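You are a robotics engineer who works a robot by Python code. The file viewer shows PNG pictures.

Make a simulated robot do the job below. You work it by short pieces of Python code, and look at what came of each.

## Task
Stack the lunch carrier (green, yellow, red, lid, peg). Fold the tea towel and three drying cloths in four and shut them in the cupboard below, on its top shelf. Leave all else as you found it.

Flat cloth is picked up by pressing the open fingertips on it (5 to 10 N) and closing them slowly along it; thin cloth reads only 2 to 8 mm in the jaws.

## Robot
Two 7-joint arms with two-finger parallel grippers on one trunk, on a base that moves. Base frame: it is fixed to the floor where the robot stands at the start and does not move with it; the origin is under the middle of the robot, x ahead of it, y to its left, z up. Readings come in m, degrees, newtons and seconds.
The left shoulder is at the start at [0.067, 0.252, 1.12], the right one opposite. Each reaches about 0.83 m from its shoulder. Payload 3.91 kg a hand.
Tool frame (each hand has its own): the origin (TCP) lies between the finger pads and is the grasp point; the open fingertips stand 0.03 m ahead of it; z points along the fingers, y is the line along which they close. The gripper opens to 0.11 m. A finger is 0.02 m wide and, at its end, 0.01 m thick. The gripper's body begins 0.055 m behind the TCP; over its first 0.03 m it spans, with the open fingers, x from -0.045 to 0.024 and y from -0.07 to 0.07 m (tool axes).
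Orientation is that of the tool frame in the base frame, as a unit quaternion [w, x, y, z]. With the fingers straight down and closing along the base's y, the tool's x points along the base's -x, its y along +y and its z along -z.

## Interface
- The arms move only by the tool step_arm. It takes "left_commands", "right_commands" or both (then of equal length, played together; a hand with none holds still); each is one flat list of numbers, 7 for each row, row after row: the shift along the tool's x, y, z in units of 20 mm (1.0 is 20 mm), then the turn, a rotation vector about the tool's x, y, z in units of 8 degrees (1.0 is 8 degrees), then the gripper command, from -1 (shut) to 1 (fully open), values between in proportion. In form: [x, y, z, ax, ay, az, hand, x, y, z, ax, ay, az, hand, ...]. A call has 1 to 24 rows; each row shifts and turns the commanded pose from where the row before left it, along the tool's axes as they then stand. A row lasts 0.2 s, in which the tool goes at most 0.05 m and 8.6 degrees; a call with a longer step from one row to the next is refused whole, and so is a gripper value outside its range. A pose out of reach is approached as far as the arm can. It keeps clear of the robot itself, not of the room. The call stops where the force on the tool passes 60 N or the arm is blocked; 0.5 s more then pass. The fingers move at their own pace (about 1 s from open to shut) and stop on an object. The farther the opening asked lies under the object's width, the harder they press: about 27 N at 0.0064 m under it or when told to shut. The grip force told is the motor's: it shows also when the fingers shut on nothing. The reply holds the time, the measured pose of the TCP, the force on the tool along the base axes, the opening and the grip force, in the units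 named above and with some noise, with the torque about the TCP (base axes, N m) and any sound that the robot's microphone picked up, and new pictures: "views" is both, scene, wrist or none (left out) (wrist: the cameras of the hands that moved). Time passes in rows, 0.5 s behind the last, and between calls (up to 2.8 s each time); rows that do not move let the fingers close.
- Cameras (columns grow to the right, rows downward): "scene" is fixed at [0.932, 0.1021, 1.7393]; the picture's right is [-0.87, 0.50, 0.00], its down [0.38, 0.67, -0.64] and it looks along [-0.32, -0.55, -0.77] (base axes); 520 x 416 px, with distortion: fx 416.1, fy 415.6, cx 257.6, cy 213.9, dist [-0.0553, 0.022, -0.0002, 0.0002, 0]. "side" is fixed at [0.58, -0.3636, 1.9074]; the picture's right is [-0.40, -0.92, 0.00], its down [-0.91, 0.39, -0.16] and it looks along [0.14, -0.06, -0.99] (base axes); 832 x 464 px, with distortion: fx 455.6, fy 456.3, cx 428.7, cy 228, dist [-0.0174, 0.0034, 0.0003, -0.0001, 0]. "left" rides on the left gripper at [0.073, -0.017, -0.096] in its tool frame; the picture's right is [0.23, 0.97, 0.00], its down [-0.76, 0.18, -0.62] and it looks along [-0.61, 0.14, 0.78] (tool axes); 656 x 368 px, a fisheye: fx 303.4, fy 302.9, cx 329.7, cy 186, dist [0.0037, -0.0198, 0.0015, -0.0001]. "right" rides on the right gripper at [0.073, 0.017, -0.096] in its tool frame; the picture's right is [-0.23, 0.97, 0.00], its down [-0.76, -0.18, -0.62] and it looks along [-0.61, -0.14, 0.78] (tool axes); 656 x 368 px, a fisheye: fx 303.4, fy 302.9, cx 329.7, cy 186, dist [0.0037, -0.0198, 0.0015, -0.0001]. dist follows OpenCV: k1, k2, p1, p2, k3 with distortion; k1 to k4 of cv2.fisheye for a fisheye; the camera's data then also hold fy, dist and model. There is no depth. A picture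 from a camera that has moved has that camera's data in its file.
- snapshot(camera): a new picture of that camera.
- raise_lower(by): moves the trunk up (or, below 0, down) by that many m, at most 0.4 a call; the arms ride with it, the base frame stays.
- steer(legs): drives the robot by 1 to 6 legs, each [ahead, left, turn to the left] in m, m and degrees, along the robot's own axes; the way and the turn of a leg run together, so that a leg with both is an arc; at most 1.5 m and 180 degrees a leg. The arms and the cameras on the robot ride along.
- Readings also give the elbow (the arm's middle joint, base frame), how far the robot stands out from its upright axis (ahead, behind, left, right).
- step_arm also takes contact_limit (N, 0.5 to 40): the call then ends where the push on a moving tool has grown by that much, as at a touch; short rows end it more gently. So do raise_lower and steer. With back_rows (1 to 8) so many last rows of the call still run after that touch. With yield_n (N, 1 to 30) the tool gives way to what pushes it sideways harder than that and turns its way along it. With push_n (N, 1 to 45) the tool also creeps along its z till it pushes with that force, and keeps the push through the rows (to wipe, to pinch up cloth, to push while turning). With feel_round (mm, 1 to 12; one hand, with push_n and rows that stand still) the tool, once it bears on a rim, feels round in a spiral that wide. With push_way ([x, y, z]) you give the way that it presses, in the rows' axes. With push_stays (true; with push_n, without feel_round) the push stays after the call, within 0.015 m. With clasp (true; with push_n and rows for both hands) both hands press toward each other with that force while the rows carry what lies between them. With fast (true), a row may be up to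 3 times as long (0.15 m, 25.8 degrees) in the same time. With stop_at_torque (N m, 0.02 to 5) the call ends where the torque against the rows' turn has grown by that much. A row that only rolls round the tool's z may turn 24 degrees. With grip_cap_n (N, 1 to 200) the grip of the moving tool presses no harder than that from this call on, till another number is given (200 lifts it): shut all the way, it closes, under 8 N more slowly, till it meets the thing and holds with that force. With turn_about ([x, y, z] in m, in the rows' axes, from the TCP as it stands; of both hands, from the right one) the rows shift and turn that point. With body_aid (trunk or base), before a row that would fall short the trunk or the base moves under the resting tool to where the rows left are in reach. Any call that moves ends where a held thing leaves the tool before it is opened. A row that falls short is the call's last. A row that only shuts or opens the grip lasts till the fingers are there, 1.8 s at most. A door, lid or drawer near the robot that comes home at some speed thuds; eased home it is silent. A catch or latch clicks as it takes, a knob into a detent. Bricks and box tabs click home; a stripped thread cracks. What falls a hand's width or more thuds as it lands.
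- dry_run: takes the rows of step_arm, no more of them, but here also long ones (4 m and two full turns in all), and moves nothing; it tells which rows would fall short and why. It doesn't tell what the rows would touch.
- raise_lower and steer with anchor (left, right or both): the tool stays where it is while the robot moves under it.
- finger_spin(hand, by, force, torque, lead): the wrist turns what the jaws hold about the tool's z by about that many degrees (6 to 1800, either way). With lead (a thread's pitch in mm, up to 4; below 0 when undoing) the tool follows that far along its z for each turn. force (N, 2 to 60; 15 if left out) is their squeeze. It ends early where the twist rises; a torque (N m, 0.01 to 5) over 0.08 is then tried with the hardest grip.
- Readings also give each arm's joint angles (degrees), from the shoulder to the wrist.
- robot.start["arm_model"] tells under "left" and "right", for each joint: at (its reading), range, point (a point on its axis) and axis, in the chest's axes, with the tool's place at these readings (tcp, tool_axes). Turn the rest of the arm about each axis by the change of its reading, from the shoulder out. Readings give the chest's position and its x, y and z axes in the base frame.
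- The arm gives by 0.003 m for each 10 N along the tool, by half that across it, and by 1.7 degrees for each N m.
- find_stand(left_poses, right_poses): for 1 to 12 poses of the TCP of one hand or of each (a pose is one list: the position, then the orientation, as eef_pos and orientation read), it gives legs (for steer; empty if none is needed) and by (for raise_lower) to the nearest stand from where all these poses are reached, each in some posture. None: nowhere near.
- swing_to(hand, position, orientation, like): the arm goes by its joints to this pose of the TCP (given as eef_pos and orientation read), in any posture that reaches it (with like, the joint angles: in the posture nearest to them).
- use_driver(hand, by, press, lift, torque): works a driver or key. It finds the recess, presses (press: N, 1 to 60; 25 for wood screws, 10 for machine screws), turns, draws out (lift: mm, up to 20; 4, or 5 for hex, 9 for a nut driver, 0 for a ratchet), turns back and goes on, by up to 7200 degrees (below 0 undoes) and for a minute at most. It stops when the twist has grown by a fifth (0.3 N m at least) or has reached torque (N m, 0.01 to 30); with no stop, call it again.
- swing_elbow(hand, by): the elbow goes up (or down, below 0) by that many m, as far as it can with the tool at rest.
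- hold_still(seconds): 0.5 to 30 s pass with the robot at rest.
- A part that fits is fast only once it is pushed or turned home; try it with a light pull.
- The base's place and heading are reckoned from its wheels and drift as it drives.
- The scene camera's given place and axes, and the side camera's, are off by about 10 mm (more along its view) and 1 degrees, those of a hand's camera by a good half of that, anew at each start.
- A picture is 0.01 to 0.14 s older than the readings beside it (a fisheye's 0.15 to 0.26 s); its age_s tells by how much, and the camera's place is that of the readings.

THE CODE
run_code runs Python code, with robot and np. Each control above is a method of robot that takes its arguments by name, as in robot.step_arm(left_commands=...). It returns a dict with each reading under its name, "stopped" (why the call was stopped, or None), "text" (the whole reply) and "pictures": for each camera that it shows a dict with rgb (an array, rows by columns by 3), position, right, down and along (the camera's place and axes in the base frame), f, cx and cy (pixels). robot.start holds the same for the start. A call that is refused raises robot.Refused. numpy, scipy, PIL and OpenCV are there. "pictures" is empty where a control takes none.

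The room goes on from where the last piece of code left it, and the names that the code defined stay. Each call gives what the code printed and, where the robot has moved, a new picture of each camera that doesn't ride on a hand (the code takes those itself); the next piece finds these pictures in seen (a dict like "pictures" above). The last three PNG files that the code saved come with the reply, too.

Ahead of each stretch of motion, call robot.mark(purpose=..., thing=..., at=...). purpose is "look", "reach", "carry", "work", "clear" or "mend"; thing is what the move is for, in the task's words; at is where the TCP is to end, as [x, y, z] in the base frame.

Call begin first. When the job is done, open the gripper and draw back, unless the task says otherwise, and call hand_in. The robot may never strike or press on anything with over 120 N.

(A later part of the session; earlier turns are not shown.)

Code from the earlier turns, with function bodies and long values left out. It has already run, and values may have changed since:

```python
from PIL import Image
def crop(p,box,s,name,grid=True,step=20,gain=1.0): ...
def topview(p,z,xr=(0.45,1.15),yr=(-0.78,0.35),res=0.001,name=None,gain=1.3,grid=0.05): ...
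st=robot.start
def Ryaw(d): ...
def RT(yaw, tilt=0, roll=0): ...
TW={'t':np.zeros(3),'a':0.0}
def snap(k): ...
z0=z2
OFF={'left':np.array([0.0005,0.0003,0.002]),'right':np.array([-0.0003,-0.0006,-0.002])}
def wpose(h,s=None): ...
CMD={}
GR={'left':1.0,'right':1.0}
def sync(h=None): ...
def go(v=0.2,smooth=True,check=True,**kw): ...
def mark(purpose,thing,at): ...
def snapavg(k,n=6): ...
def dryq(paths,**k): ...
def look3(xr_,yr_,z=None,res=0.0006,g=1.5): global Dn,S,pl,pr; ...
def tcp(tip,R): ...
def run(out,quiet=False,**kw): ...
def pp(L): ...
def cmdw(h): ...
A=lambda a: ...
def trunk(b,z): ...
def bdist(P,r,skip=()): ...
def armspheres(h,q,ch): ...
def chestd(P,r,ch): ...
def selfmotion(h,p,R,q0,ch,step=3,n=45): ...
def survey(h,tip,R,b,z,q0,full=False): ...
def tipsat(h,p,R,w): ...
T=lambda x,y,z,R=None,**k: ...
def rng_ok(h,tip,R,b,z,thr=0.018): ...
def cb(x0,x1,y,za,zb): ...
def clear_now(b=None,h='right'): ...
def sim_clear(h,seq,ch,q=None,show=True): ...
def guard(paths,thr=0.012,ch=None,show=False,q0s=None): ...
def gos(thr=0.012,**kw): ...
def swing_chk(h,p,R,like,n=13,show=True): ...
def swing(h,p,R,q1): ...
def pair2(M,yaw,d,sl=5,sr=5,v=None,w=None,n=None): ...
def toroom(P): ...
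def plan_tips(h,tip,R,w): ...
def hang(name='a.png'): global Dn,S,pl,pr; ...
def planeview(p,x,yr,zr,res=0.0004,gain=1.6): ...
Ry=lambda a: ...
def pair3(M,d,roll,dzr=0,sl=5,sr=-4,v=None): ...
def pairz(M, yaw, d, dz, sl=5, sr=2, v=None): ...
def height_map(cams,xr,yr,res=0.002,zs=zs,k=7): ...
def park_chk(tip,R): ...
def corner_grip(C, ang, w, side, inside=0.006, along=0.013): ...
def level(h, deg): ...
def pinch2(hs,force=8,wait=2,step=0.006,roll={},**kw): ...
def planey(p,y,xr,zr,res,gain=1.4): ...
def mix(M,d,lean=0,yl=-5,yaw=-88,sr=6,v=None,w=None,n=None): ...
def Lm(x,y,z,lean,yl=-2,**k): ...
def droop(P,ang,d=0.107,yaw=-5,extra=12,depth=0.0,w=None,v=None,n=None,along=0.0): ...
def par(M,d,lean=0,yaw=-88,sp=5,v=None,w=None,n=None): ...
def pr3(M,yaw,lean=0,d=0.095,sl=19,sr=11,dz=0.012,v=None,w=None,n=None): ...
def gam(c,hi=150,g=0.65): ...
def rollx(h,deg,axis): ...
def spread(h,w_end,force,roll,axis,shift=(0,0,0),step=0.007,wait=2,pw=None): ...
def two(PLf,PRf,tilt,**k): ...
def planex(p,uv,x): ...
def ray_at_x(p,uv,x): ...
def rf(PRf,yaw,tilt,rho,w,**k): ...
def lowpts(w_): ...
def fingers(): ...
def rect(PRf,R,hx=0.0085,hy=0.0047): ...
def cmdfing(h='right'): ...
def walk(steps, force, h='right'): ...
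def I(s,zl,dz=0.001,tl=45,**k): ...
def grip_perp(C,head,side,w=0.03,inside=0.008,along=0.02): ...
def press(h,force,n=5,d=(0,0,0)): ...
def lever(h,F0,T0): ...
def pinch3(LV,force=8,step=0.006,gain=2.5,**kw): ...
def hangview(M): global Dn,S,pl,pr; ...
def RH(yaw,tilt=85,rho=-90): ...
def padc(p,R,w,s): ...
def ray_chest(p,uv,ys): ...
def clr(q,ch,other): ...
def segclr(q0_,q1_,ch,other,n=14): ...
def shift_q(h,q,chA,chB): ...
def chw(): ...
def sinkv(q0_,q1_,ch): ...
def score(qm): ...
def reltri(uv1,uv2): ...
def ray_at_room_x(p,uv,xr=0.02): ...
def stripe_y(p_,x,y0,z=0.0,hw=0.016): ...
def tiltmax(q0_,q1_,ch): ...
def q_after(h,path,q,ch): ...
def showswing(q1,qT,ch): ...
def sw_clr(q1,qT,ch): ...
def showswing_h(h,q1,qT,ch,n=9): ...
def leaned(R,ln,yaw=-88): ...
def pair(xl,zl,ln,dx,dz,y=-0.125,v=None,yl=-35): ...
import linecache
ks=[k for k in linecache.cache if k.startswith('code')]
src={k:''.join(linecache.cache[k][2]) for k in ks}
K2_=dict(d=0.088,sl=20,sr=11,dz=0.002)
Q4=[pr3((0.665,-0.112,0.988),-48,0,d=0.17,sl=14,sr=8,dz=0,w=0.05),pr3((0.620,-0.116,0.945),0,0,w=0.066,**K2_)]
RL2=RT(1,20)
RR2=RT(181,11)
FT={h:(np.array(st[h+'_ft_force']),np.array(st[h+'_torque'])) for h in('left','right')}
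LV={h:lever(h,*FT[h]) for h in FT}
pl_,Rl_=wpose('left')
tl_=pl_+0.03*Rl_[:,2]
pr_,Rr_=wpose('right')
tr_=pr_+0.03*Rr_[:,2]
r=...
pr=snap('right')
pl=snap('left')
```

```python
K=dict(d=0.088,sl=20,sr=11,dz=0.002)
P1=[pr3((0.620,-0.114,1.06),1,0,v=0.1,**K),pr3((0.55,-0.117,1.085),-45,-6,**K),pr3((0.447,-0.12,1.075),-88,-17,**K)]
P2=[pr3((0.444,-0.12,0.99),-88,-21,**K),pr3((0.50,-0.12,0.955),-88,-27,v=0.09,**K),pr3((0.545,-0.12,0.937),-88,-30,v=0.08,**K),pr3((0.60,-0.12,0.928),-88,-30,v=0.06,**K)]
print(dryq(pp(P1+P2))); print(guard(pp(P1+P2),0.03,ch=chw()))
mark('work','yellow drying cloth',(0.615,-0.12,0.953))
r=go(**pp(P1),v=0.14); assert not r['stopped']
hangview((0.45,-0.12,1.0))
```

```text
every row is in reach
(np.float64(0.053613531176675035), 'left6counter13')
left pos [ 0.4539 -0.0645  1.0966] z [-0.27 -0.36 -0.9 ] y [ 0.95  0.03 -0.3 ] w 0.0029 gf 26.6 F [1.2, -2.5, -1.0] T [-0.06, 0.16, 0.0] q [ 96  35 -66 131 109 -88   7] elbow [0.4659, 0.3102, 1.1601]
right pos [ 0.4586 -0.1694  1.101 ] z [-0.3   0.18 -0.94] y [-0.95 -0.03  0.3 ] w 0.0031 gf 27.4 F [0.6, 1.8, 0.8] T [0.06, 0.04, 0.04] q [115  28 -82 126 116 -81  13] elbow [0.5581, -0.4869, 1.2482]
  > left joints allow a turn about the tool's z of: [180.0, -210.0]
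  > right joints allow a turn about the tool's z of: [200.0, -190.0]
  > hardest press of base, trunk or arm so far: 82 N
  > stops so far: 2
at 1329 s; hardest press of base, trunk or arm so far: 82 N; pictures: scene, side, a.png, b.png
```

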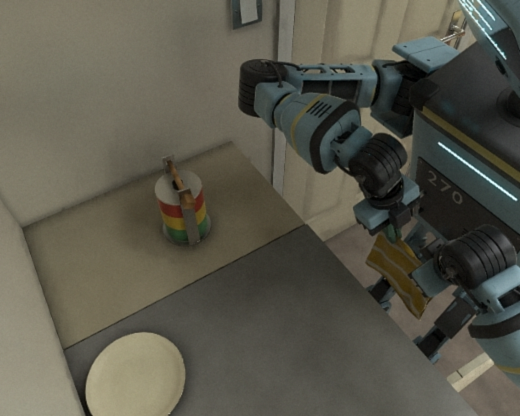

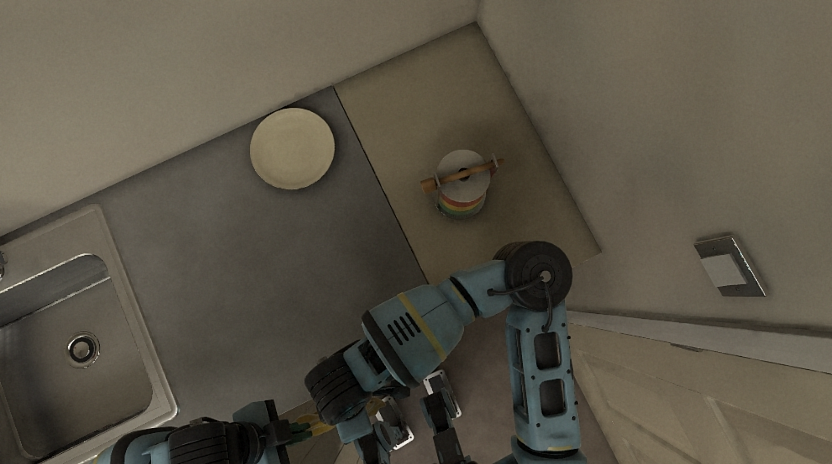

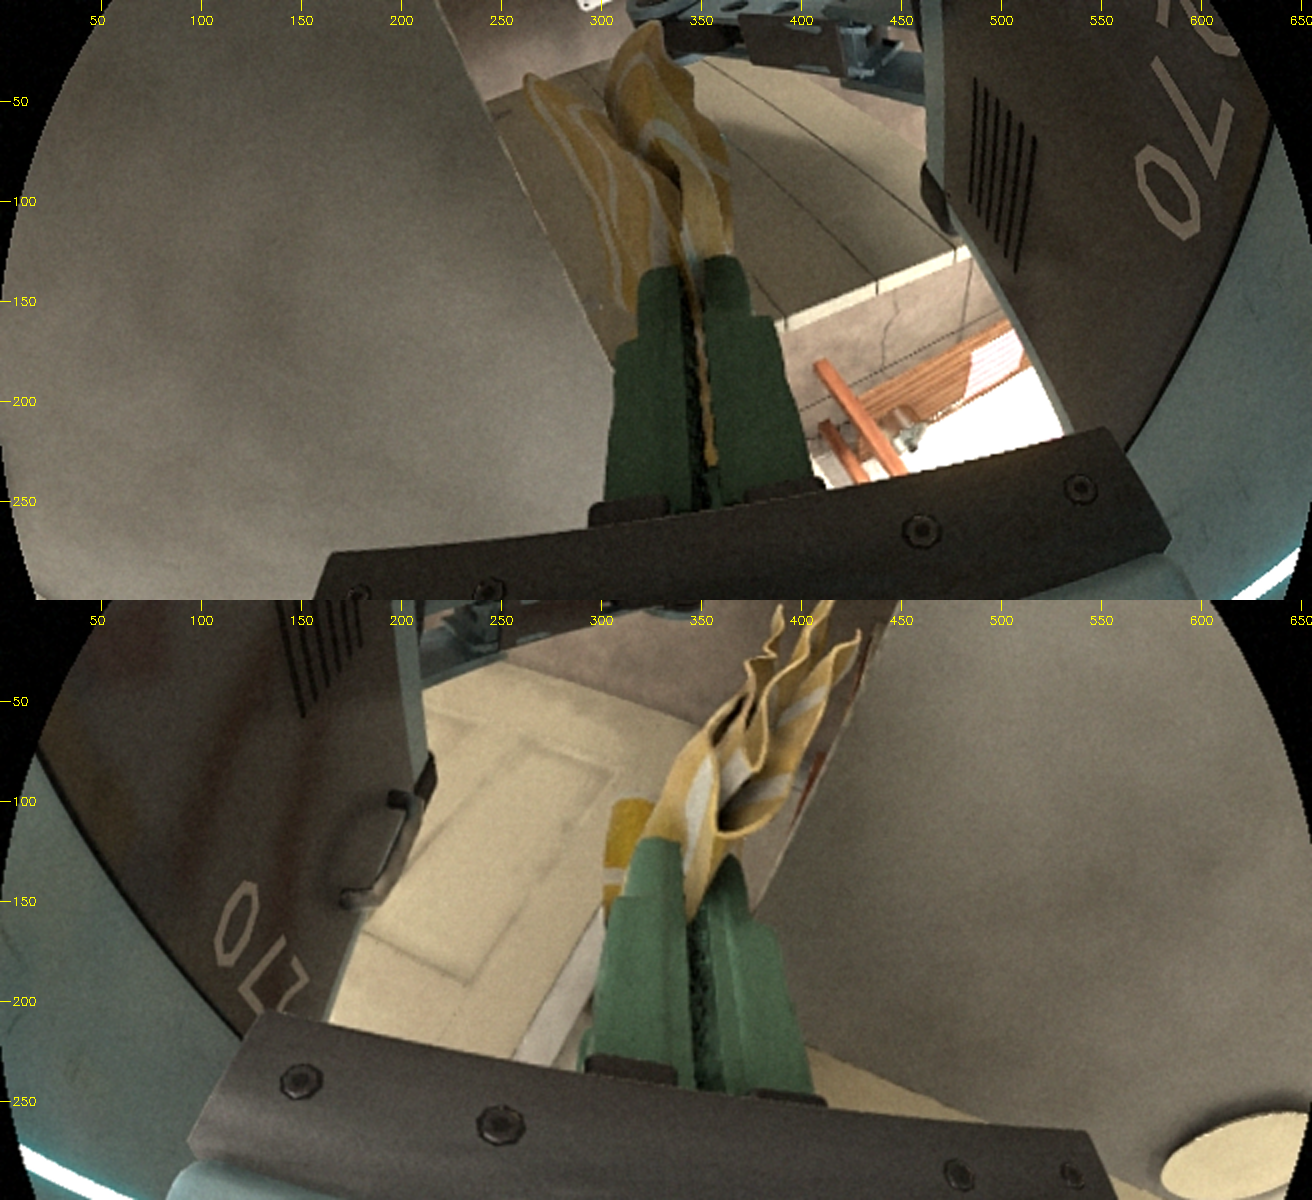

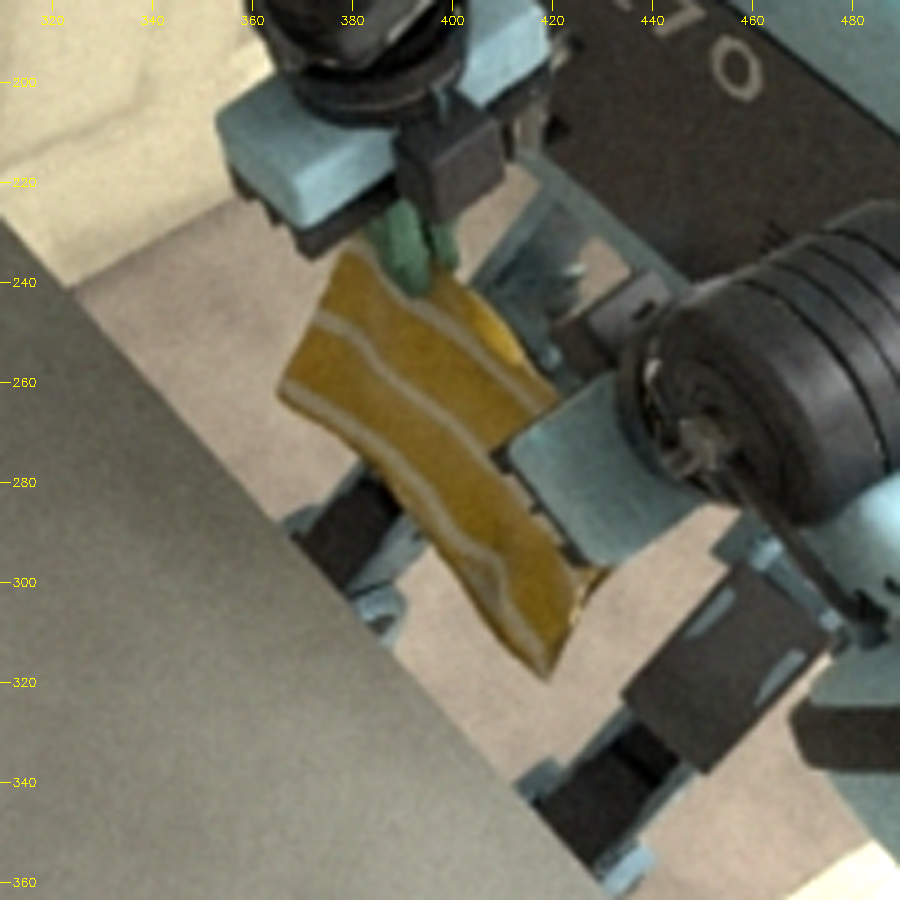

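```python
K=dict(d=0.0855,sl=20,sr=11,dz=0.002)
P2=[pr3((0.444,-0.12,0.985),-88,-21,**K),pr3((0.50,-0.12,0.953),-88,-27,v=0.09,**K),pr3((0.545,-0.12,0.937),-88,-30,v=0.08,**K),pr3((0.595,-0.12,0.928),-88,-30,v=0.06,**K)]
r=gos(**pp(P2),v=0.12,thr=0.03)
look3((0.42,0.70),(-0.28,0.06),z=0.912,res=0.0006)
```

```text
clearance 0.054 left3counter13
left pos [ 0.6067 -0.0659  0.9467] z [-0.46 -0.36 -0.81] y [ 0.87  0.03 -0.5 ] w 0.0029 gf 26.9 F [0.2, -2.0, -1.0] T [0.06, 0.1, -0.06] q [ 86  24 -75  85 105 -92 -28] elbow [0.4829, 0.251, 1.093]
right pos [ 0.612  -0.169   0.9505] z [-0.5   0.17 -0.85] y [-0.86 -0.03  0.5 ] w 0.0031 gf 27.3 F [0.7, 0.8, 2.7] T [-0.08, -0.05, 0.07] q [ 98  22 -91  85 113 -87 -23] elbow [0.5641, -0.4541, 1.1489]
  > left joints allow a turn about the tool's z of: [140.0, -230.0]
  > right joints allow a turn about the tool's z of: [220.0, -150.0]
  > hardest press of base, trunk or arm so far: 82 N
  > stops so far: 2
at 1334 s; hardest press of base, trunk or arm so far: 82 N; pictures: scene, side, a.png, b.png
```

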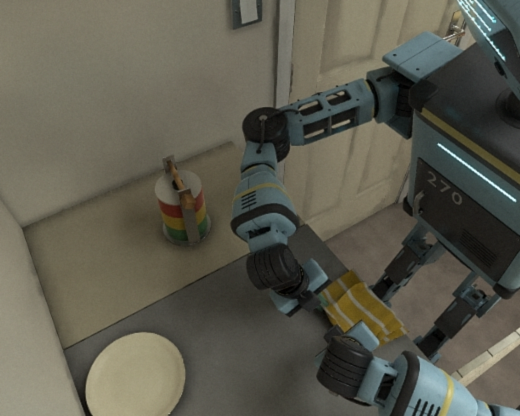

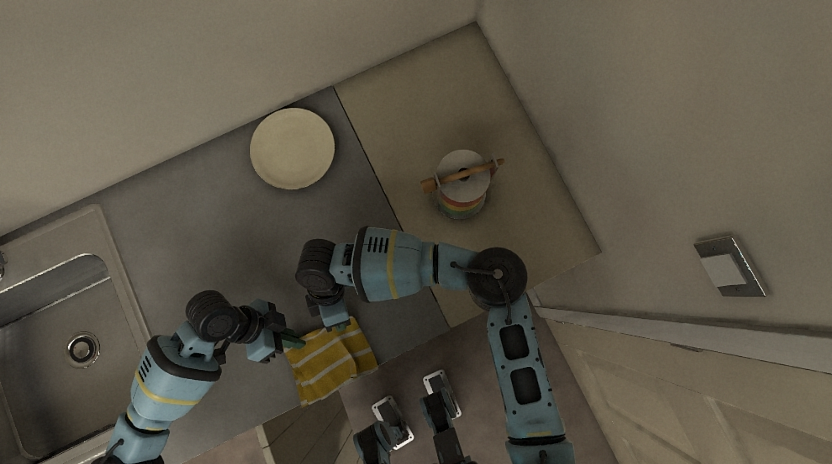

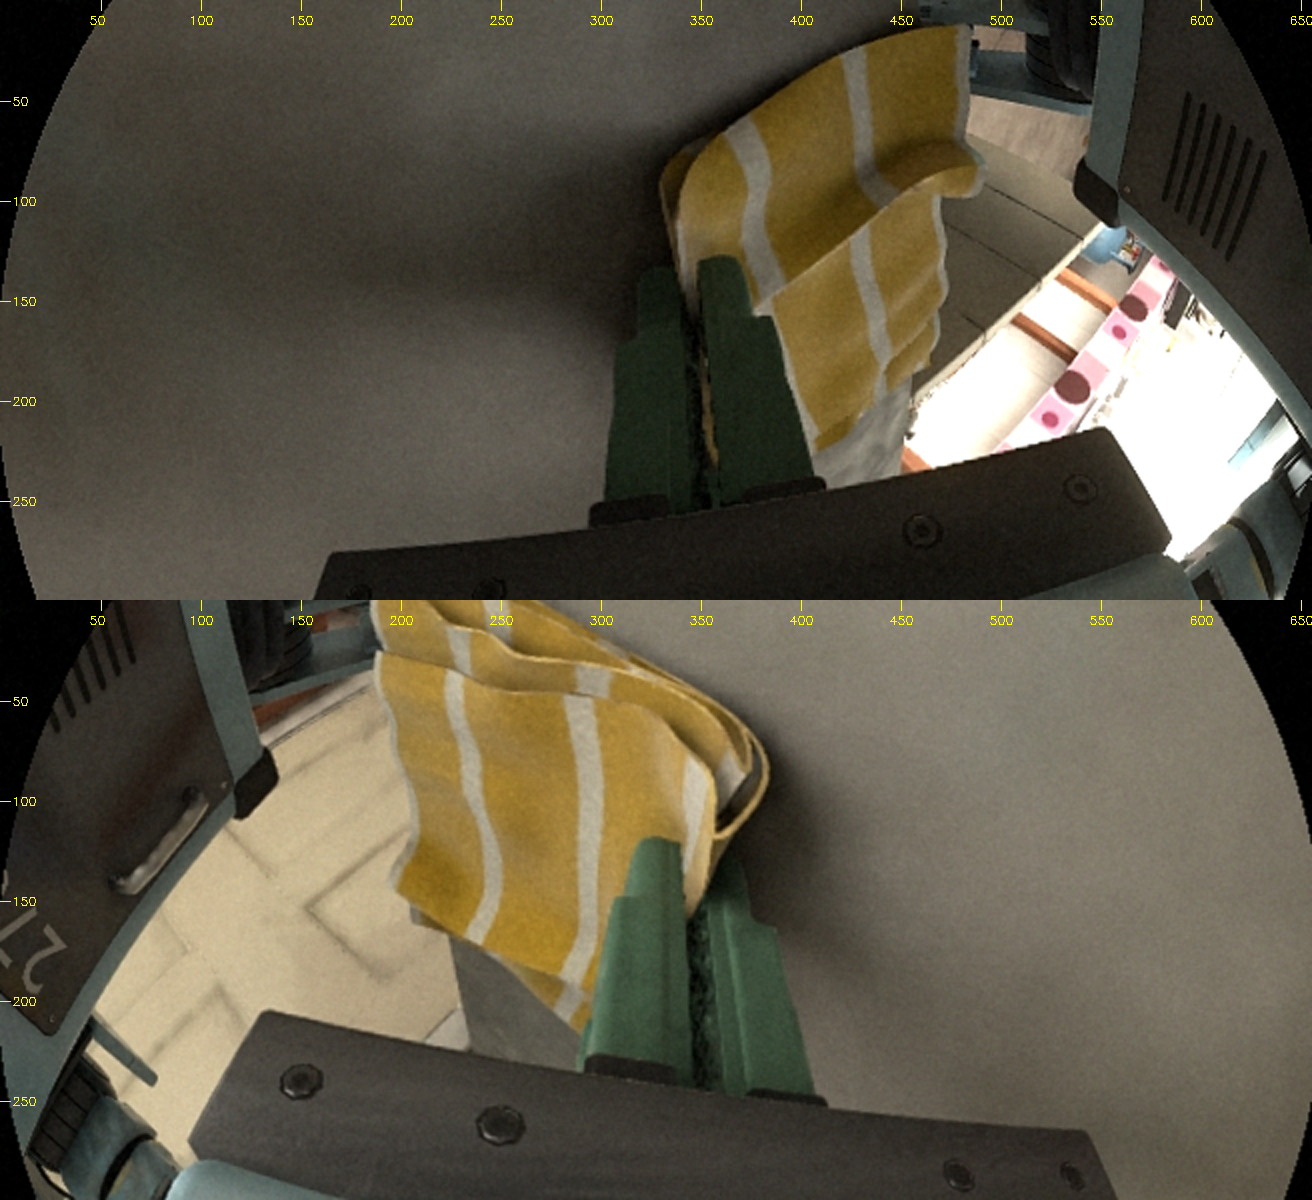

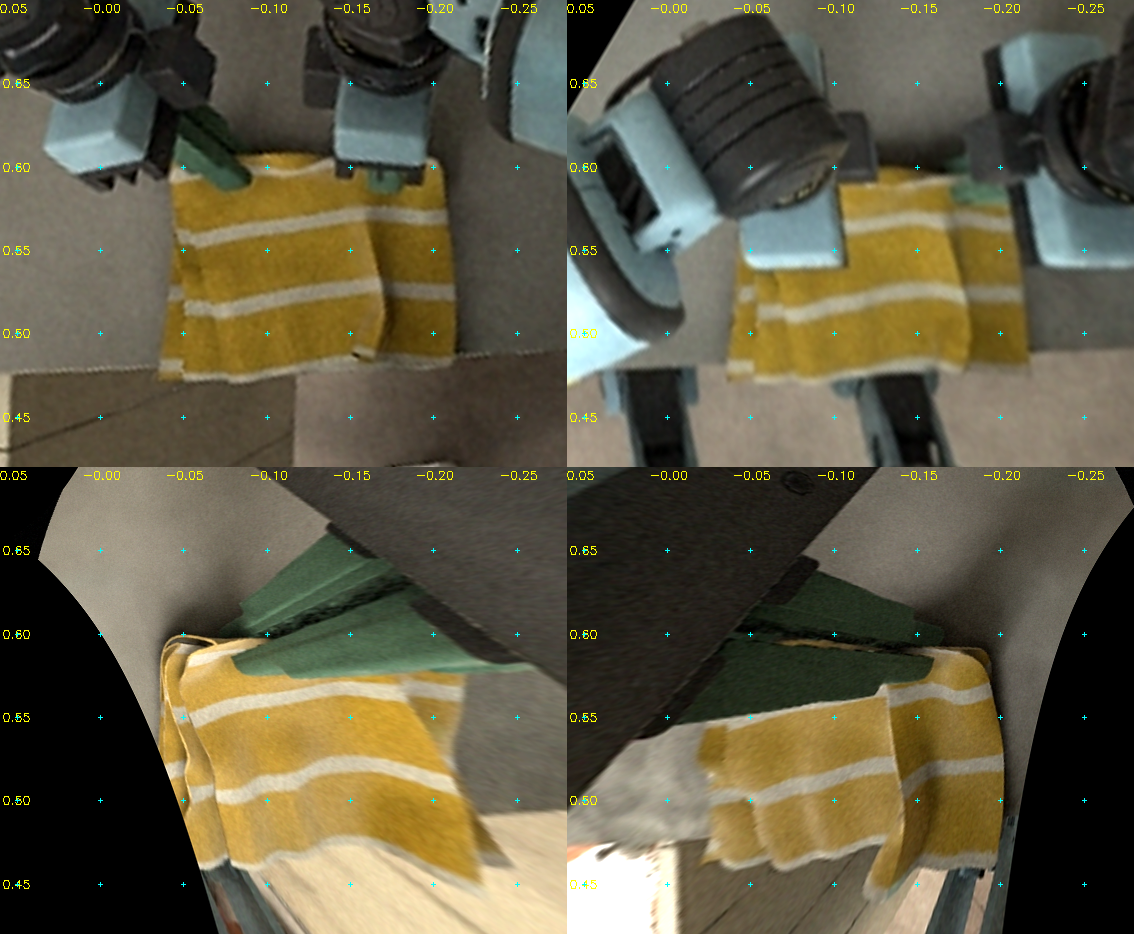

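```python
K=dict(d=0.0845,sl=20,sr=11,dz=0.003)
P3=[pr3((0.603,-0.12,0.928),-88,-30,v=0.07,**K),pr3((0.608,-0.12,0.931),-88,-30,w=0.024,n=3,**K),pr3((0.643,-0.12,0.929),-88,-29,w=0.024,v=0.06,**K),pr3((0.665,-0.12,0.975),-86,-15,w=0.03,d=0.11,sl=20,sr=11,dz=0,v=0.1)]
print(dryq(pp(P3)))
mark('clear','yellow drying cloth',(0.67,-0.12,1.0))
r=gos(**pp(P3),v=0.12,thr=0.03)
look3((0.42,0.70),(-0.28,0.06),z=0.914,res=0.0006)
```

```text
every row is in reach
clearance 0.050 left0counter13
left pos [ 0.6685 -0.0533  0.9968] z [-0.23 -0.36 -0.9 ] y [ 0.96  0.07 -0.27] w 0.0301 gf 0.1 F [0.9, -0.8, -1.2] T [0.03, 0.16, -0.04] q [ 93  25 -74  84  99 -89 -30] elbow [0.4931, 0.2551, 1.1321]
right pos [ 0.6774 -0.181   0.9994] z [-0.27  0.17 -0.95] y [-0.96 -0.06  0.26] w 0.03 gf 0.1 F [0.2, -0.1, 0.9] T [-0.02, -0.01, 0.02] q [105  23 -90  83 106 -86 -28] elbow [0.568, -0.4581, 1.1909]
  > left joints allow a turn about the tool's z of: [140.0, -200.0]
  > right joints allow a turn about the tool's z of: [230.0, -140.0]
  > hardest press of base, trunk or arm so far: 82 N
  > stops so far: 2
at 1337 s; hardest press of base, trunk or arm so far: 82 N; pictures: scene, side, a.png, b.png
```

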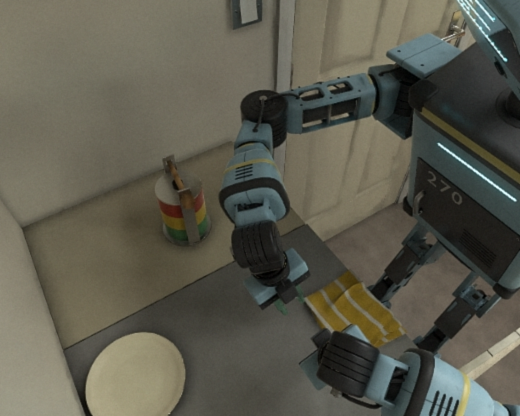

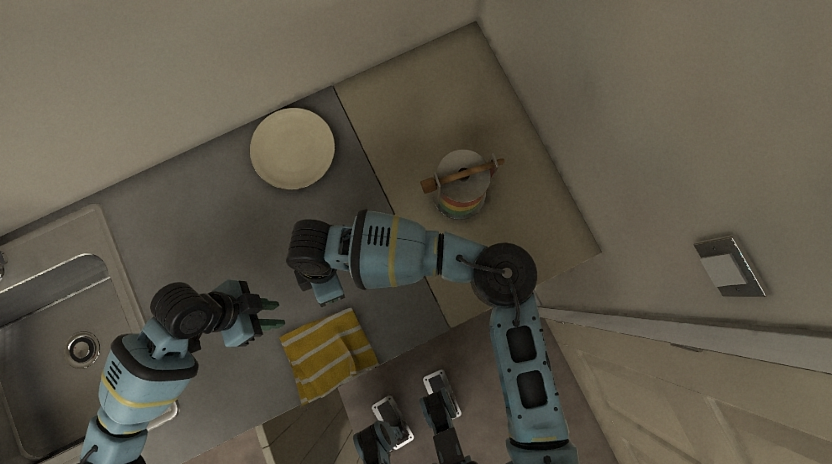

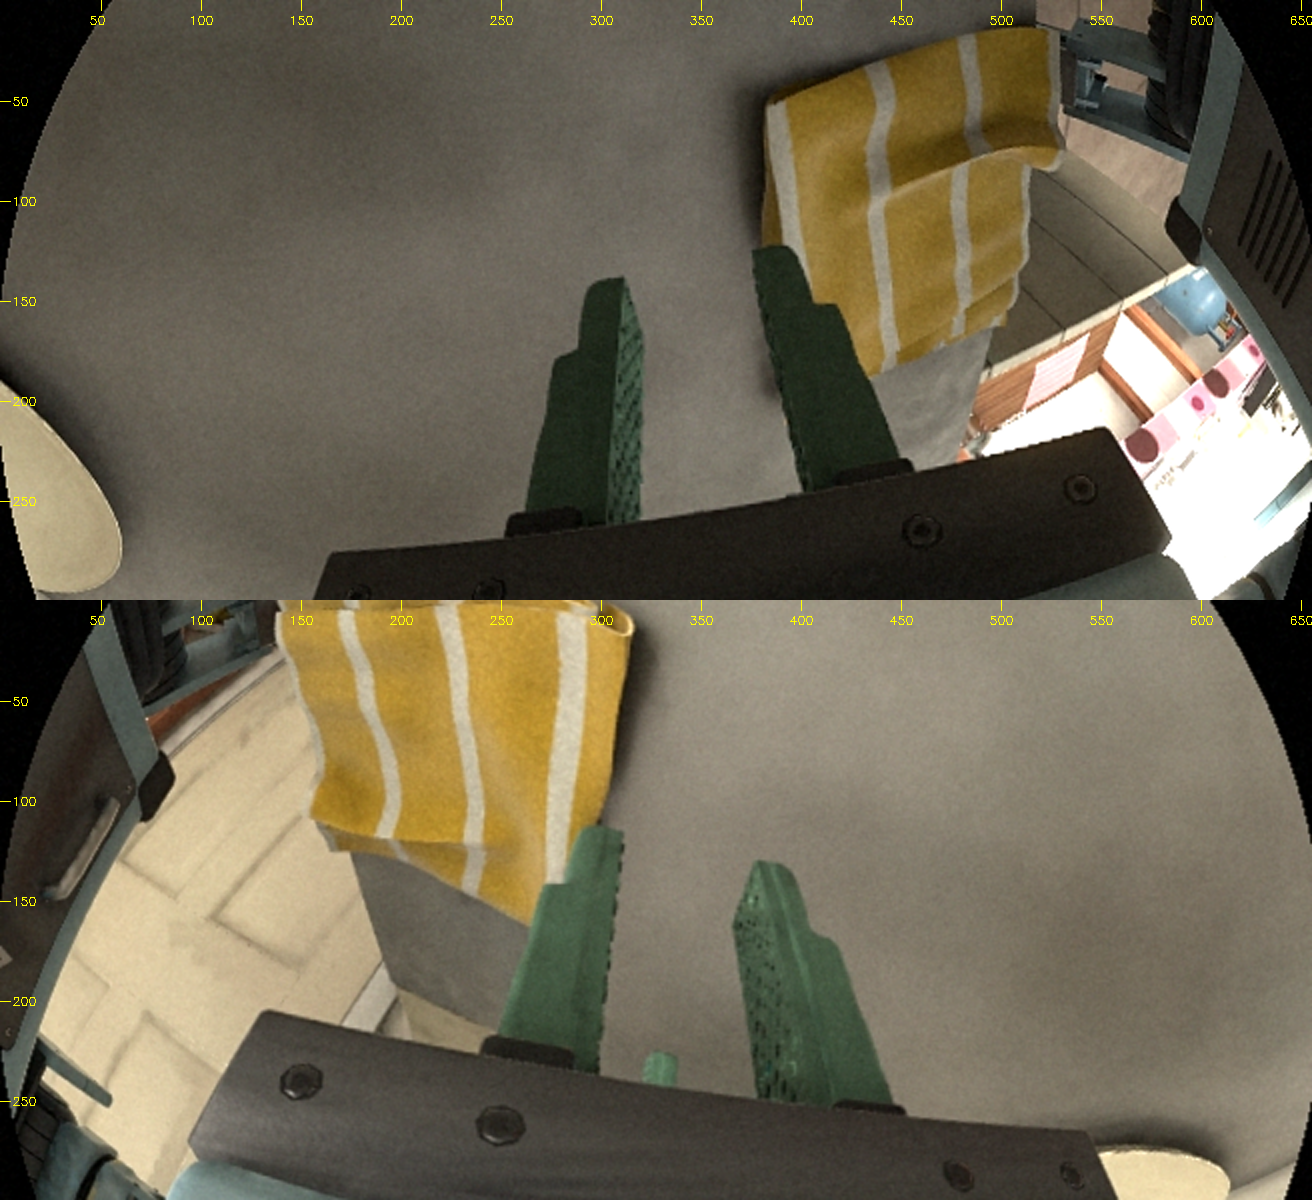

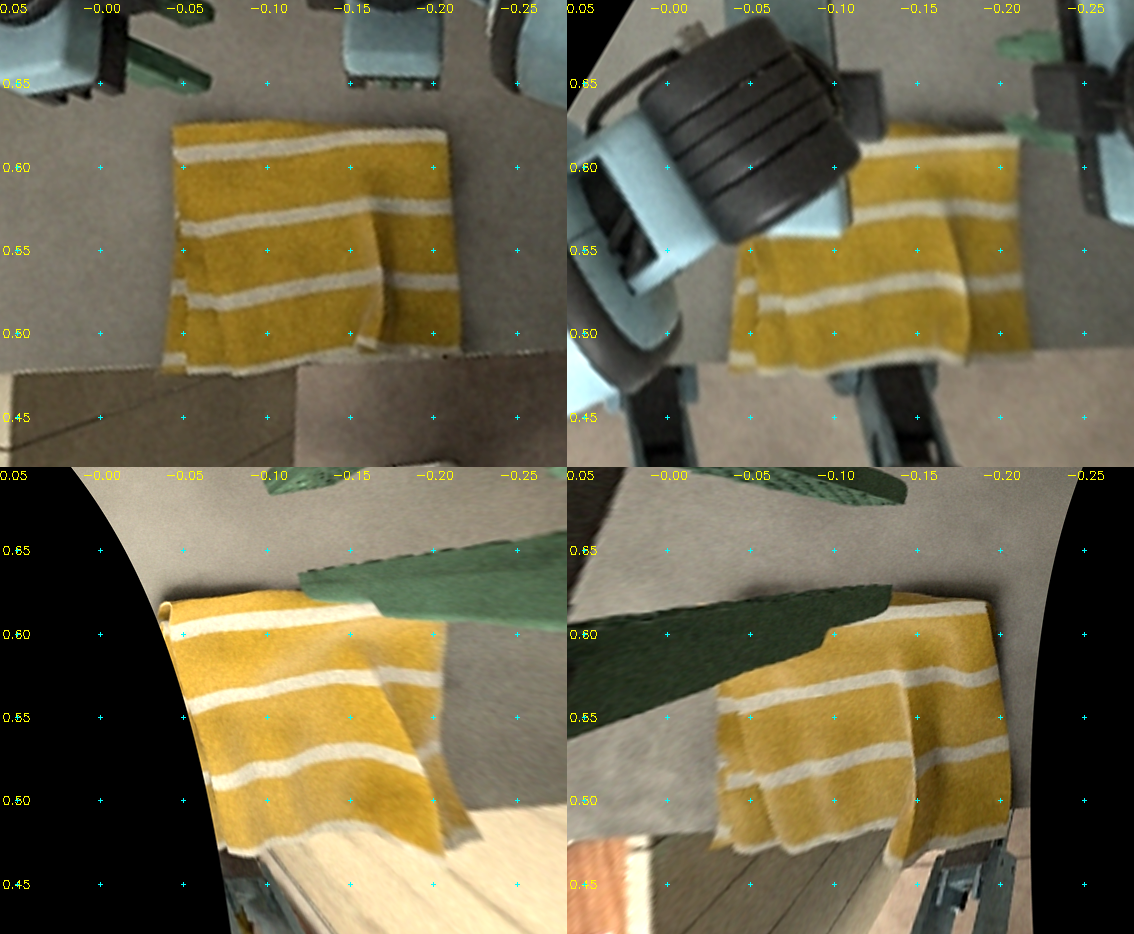

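```python
RLp=RT(-88,18); RRp=RT(92,11)
PL=[T(0.56,-0.095,0.965,RLp,w=0.022),T(0.52,-0.108,0.945,RLp),T(0.518,-0.108,0.924,RLp,v=0.07)]
PR=[T(0.57,-0.187,0.965,RRp,w=0.03),T(0.53,-0.19,0.945,RRp),T(0.528,-0.19,0.9235,RRp,v=0.07)]
print(dryq({'left':PL,'right':PR}))
mark('work','yellow drying cloth',tcp((0.518,-0.08,0.917),RLp))
r=gos(left=PL,right=PR,v=0.16,thr=0.02)
p,R=CMD['right']; g=GR['right']
r=run({'right':[(p,R,g)]*6},push_n=6,push_way=list(map(float,R.T@[0,0,-1.])),push_stays=True)
p,R=CMD['left']; g=GR['left']; dd=Ryaw(-TW['a'])@np.array([0,0.032,0])
L=[(p,R,g)]*5+[(p+dd*k/6,R,g) for k in range(1,7)]
r=run({'left':L},push_n=2,push_way=list(map(float,R.T@[0,0,-1.])))
look3((0.42,0.70),(-0.28,0.06),z=0.914,res=0.0006)
```

```text
every row is in reach
clearance 0.086 left2counter13
left pos [ 0.5176 -0.0982  0.9485] z [ 0.01 -0.31 -0.95] y [ 1.    0.03 -0.  ] w 0.0211 gf 0.1 F [0.2, -0.7, -0.5] T [0.05, 0.03, 0.02] q [ 86  30 -83 124  73 -79  -2] elbow [0.466, 0.2841, 1.098]
right pos [ 0.5291 -0.1971  0.9494] z [-0.02  0.19 -0.98] y [-1.   -0.03  0.01] w 0.03 gf 0.1 F [-0.5, -0.5, 0.2] T [0.06, -0.06, 0.01] q [103  34 -99 127  79 -73   7] elbow [0.5469, -0.5179, 1.1792]
  > left joints allow a turn about the tool's z of: [170.0, -190.0]
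  > right joints allow a turn about the tool's z of: [170.0, -180.0]
  > hardest press of base, trunk or arm so far: 82 N
  > stops so far: 2
right pos [ 0.5289 -0.1969  0.9448] z [-0.02  0.19 -0.98] y [-1.   -0.03  0.01] w 0.0301 gf 0.2 F [-0.7, -1.3, 7.5] T [0.03, -0.06, 0.01] q [103  33 -99 126  78 -72   7] elbow [0.5471, -0.5181, 1.1762]
  > left_mean force: [0.2, -0.62, -0.29]
  > right_mean force: [-0.52, -0.73, 2.97]
  > right joints allow a turn about the tool's z of: [170.0, -180.0]
  > hardest press of base, trunk or arm so far: 82 N
  > stops so far: 2
left pos [ 0.5177 -0.0669  0.9455] z [ 0.   -0.32 -0.95] y [ 1.    0.03 -0.01] w 0.0211 gf 0.1 F [0.5, -3.2, 2.4] T [0.03, 0.09, 0.01] q [ 85  36 -82 127  74 -78  -5] elbow [0.447, 0.313, 1.1011]
  > left joints allow a turn about the tool's z of: [170.0, -190.0]
  > hardest press of base, trunk or arm so far: 82 N
  > stops so far: 2
at 1344 s; hardest press of base, trunk or arm so far: 82 N; pictures: scene, side, a.png, b.png
```

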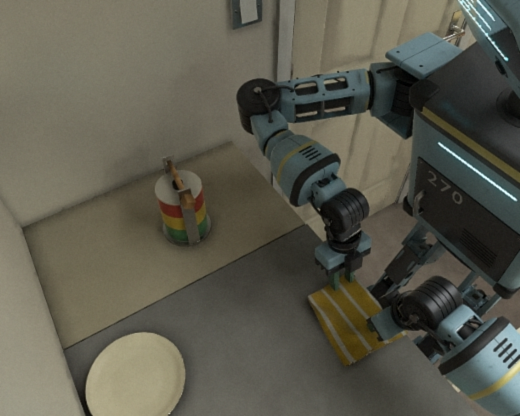

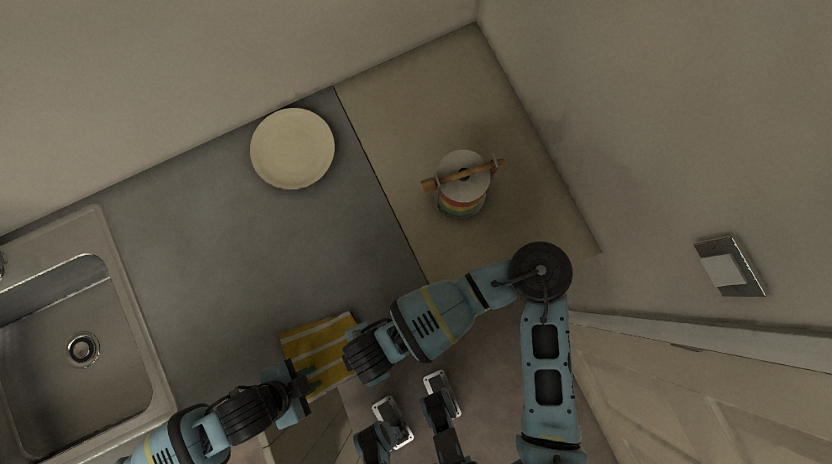

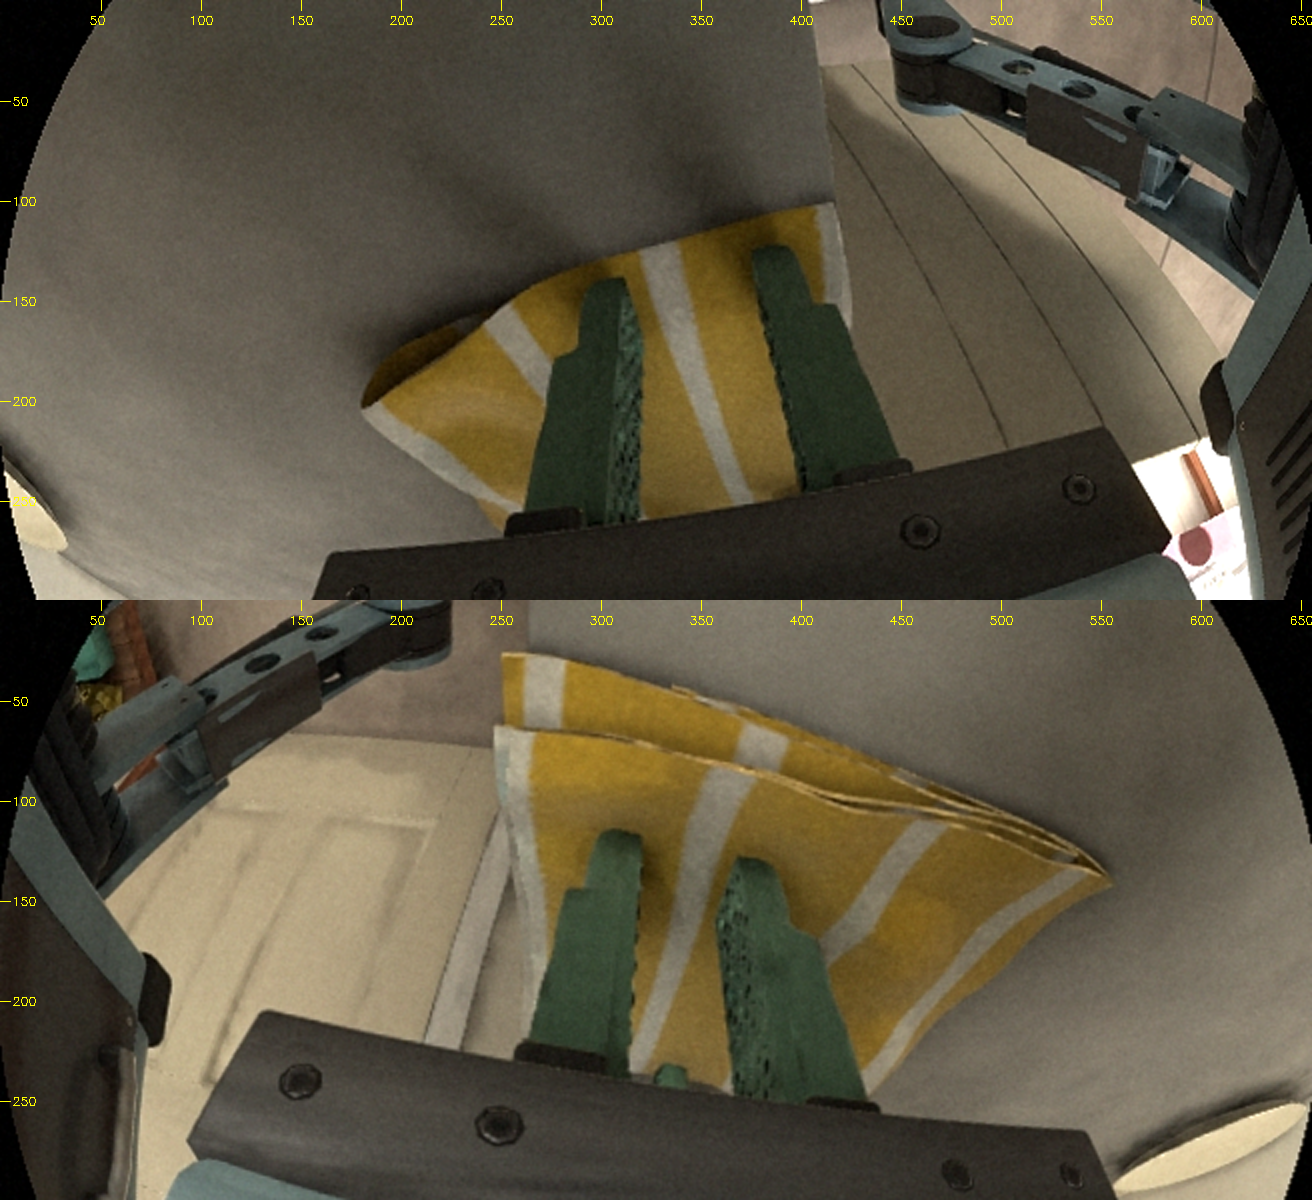

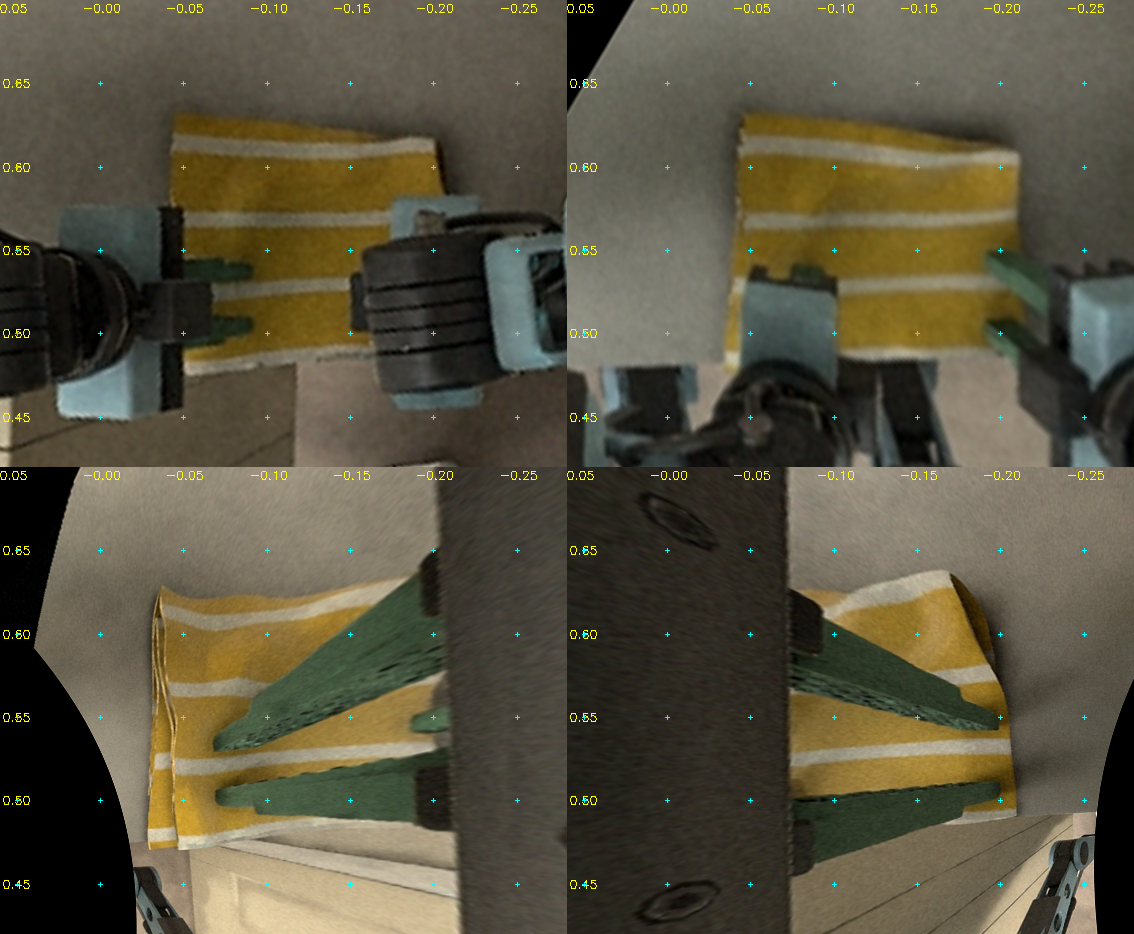

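```python
sync()
PL=[T(0.520,-0.077,0.935,RLp,v=0.08),T(0.56,-0.075,0.97,RT(-78,22),w=0.03)]
PR=[T(0.530,-0.191,0.935,RRp,v=0.08),T(0.59,-0.19,0.975,RT(92,11),w=0.032)]
mark('clear','yellow drying cloth',PL[-1]['p'])
r=gos(left=PL,right=PR,v=0.15,thr=0.02)
Dn=snapavg('side',3); S=snapavg('scene',3); pr=snap('right'); pl=snap('left')
Tt=[topview(p_,z0+0.005,(0.42,0.70),(-0.28,0.06),0.0006,None,gain=1.5) for p_ in (Dn,S,pl,pr)]
Image.fromarray(np.vstack([np.hstack(Tt[:2]),np.hstack(Tt[2:])])).save('b.png')
print(TW, OFF)
print(src['code392']); print(src['code402']); print(src['code403']); print(src['code405'])
```

```text
clearance 0.087 left0counter13
left pos [ 0.5572 -0.0634  0.9968] z [ 0.08 -0.36 -0.93] y [0.98 0.21 0.  ] w 0.0301 gf 0.1 F [0.6, -1.5, -0.1] T [0.17, 0.09, 0.0] q [ 89  37 -76 124  78 -79   2] elbow [0.4519, 0.317, 1.1218]
right pos [ 0.5898 -0.1959  1.0025] z [-0.01  0.19 -0.98] y [-1.   -0.04  0.  ] w 0.033 gf 0.1 F [-0.7, -0.7, -0.3] T [0.1, -0.1, 0.0] q [108  33 -93 117  89 -77  -4] elbow [0.549, -0.5169, 1.2059]
  > left joints allow a turn about the tool's z of: [170.0, -180.0]
  > right joints allow a turn about the tool's z of: [170.0, -160.0]
  > hardest press of base, trunk or arm so far: 82 N
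  > stops so far: 2
{'t': array([ 0.0039, -0.0177,  0.    ]), 'a': -0.1696837061130644} {'left': array([0.0005, 0.0003, 0.002 ]), 'right': array([-0.0003, -0.0006, -0.002 ])}
bS=(-0.02,-0.16,6.5)
chH=trunk(bS,1.212); chL=trunk(bS,zL)
for yaw in (15,22):
  for tilt in (80,90):
    RF=RH(yaw,tilt)
    Rmid=Rot.from_matrix([wpose('right')[1],RF]).mean().as_matrix()
    pr_=[T(0.46,-0.15,0.985,Rmid),T(0.44,-0.13,0.95,RF),T(0.478,-0.115,0.925,RF)]
    print('yaw',yaw,'tilt',tilt); guard({'right':pr_},None,ch=chH,show=True)
for yaw in (-55,-70):
    print('left',yaw); guard({'left':[T(0.575,-0.115,0.95,RT(yaw,28)),T(0.575,-0.115,0.915,RT(yaw,28)),T(0.535,-0.115,0.915,RT(yaw,28))]},None,ch=chH,show=True)
D0=Dn; D1=snapavg('side',5)
Image.fromarray(np.hstack([crop(D0,(300,350,400,460),8,None,gain=2.2,step=10),crop(D1,(300,350,400,460),8,None,gain=2.4,step=10)])).save('a.png')
for nm,uv in (('farL',(329,396)),('farR',(373,369)),('nearL',(328.5,448)),('nearR',(379,426)),('tip',(345,419))):
    print(nm,[onz(D0,np.array(uv,float),z).round(3) for z in (0.85,0.82,0.78,0.74)])
print(tri((D0,np.array([328.5,448.])),(S,np.array([436.5,323.]))))
PI=[T(0.52,-0.04,0.678,RC),T(0.625,-0.02,0.668,RC),T(0.625,-0.02,0.635,RC,v=0.08),T(0.592,-0.02,0.597,RC,v=0.08),T(0.566,-0.02,0.565,RC,v=0.08),T(0.553,-0.02,0.545,RC,v=0.06)]
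print(guard({'right':PI+[T(0.595,-0.02,0.543,RC)]},None,show=True)); print(dryq({'right':PI+[T(0.595,-0.02,0.543,RC)]}))
pr=snapavg('right',4)
for uv in ((283,58),(275,48),(265,5)): print(uv,[onz(pr,np.array(uv,float),z).round(3) for z in (0.526,0.535)])
for uv in ((405,190),(406,222),(404,140)): print('underside',uv,ray_at_x(pr,uv,0.562))
overlay(pr,(330,120,450,260),8,[[(0.562,y,z) for y in np.linspace(-0.15,0.066,12)] for z in (0.523,0.505)],'b.png',gain=1.8,step=10)
at 1345 s; hardest press of base, trunk or arm so far: 82 N; pictures: scene, side, b.png
```

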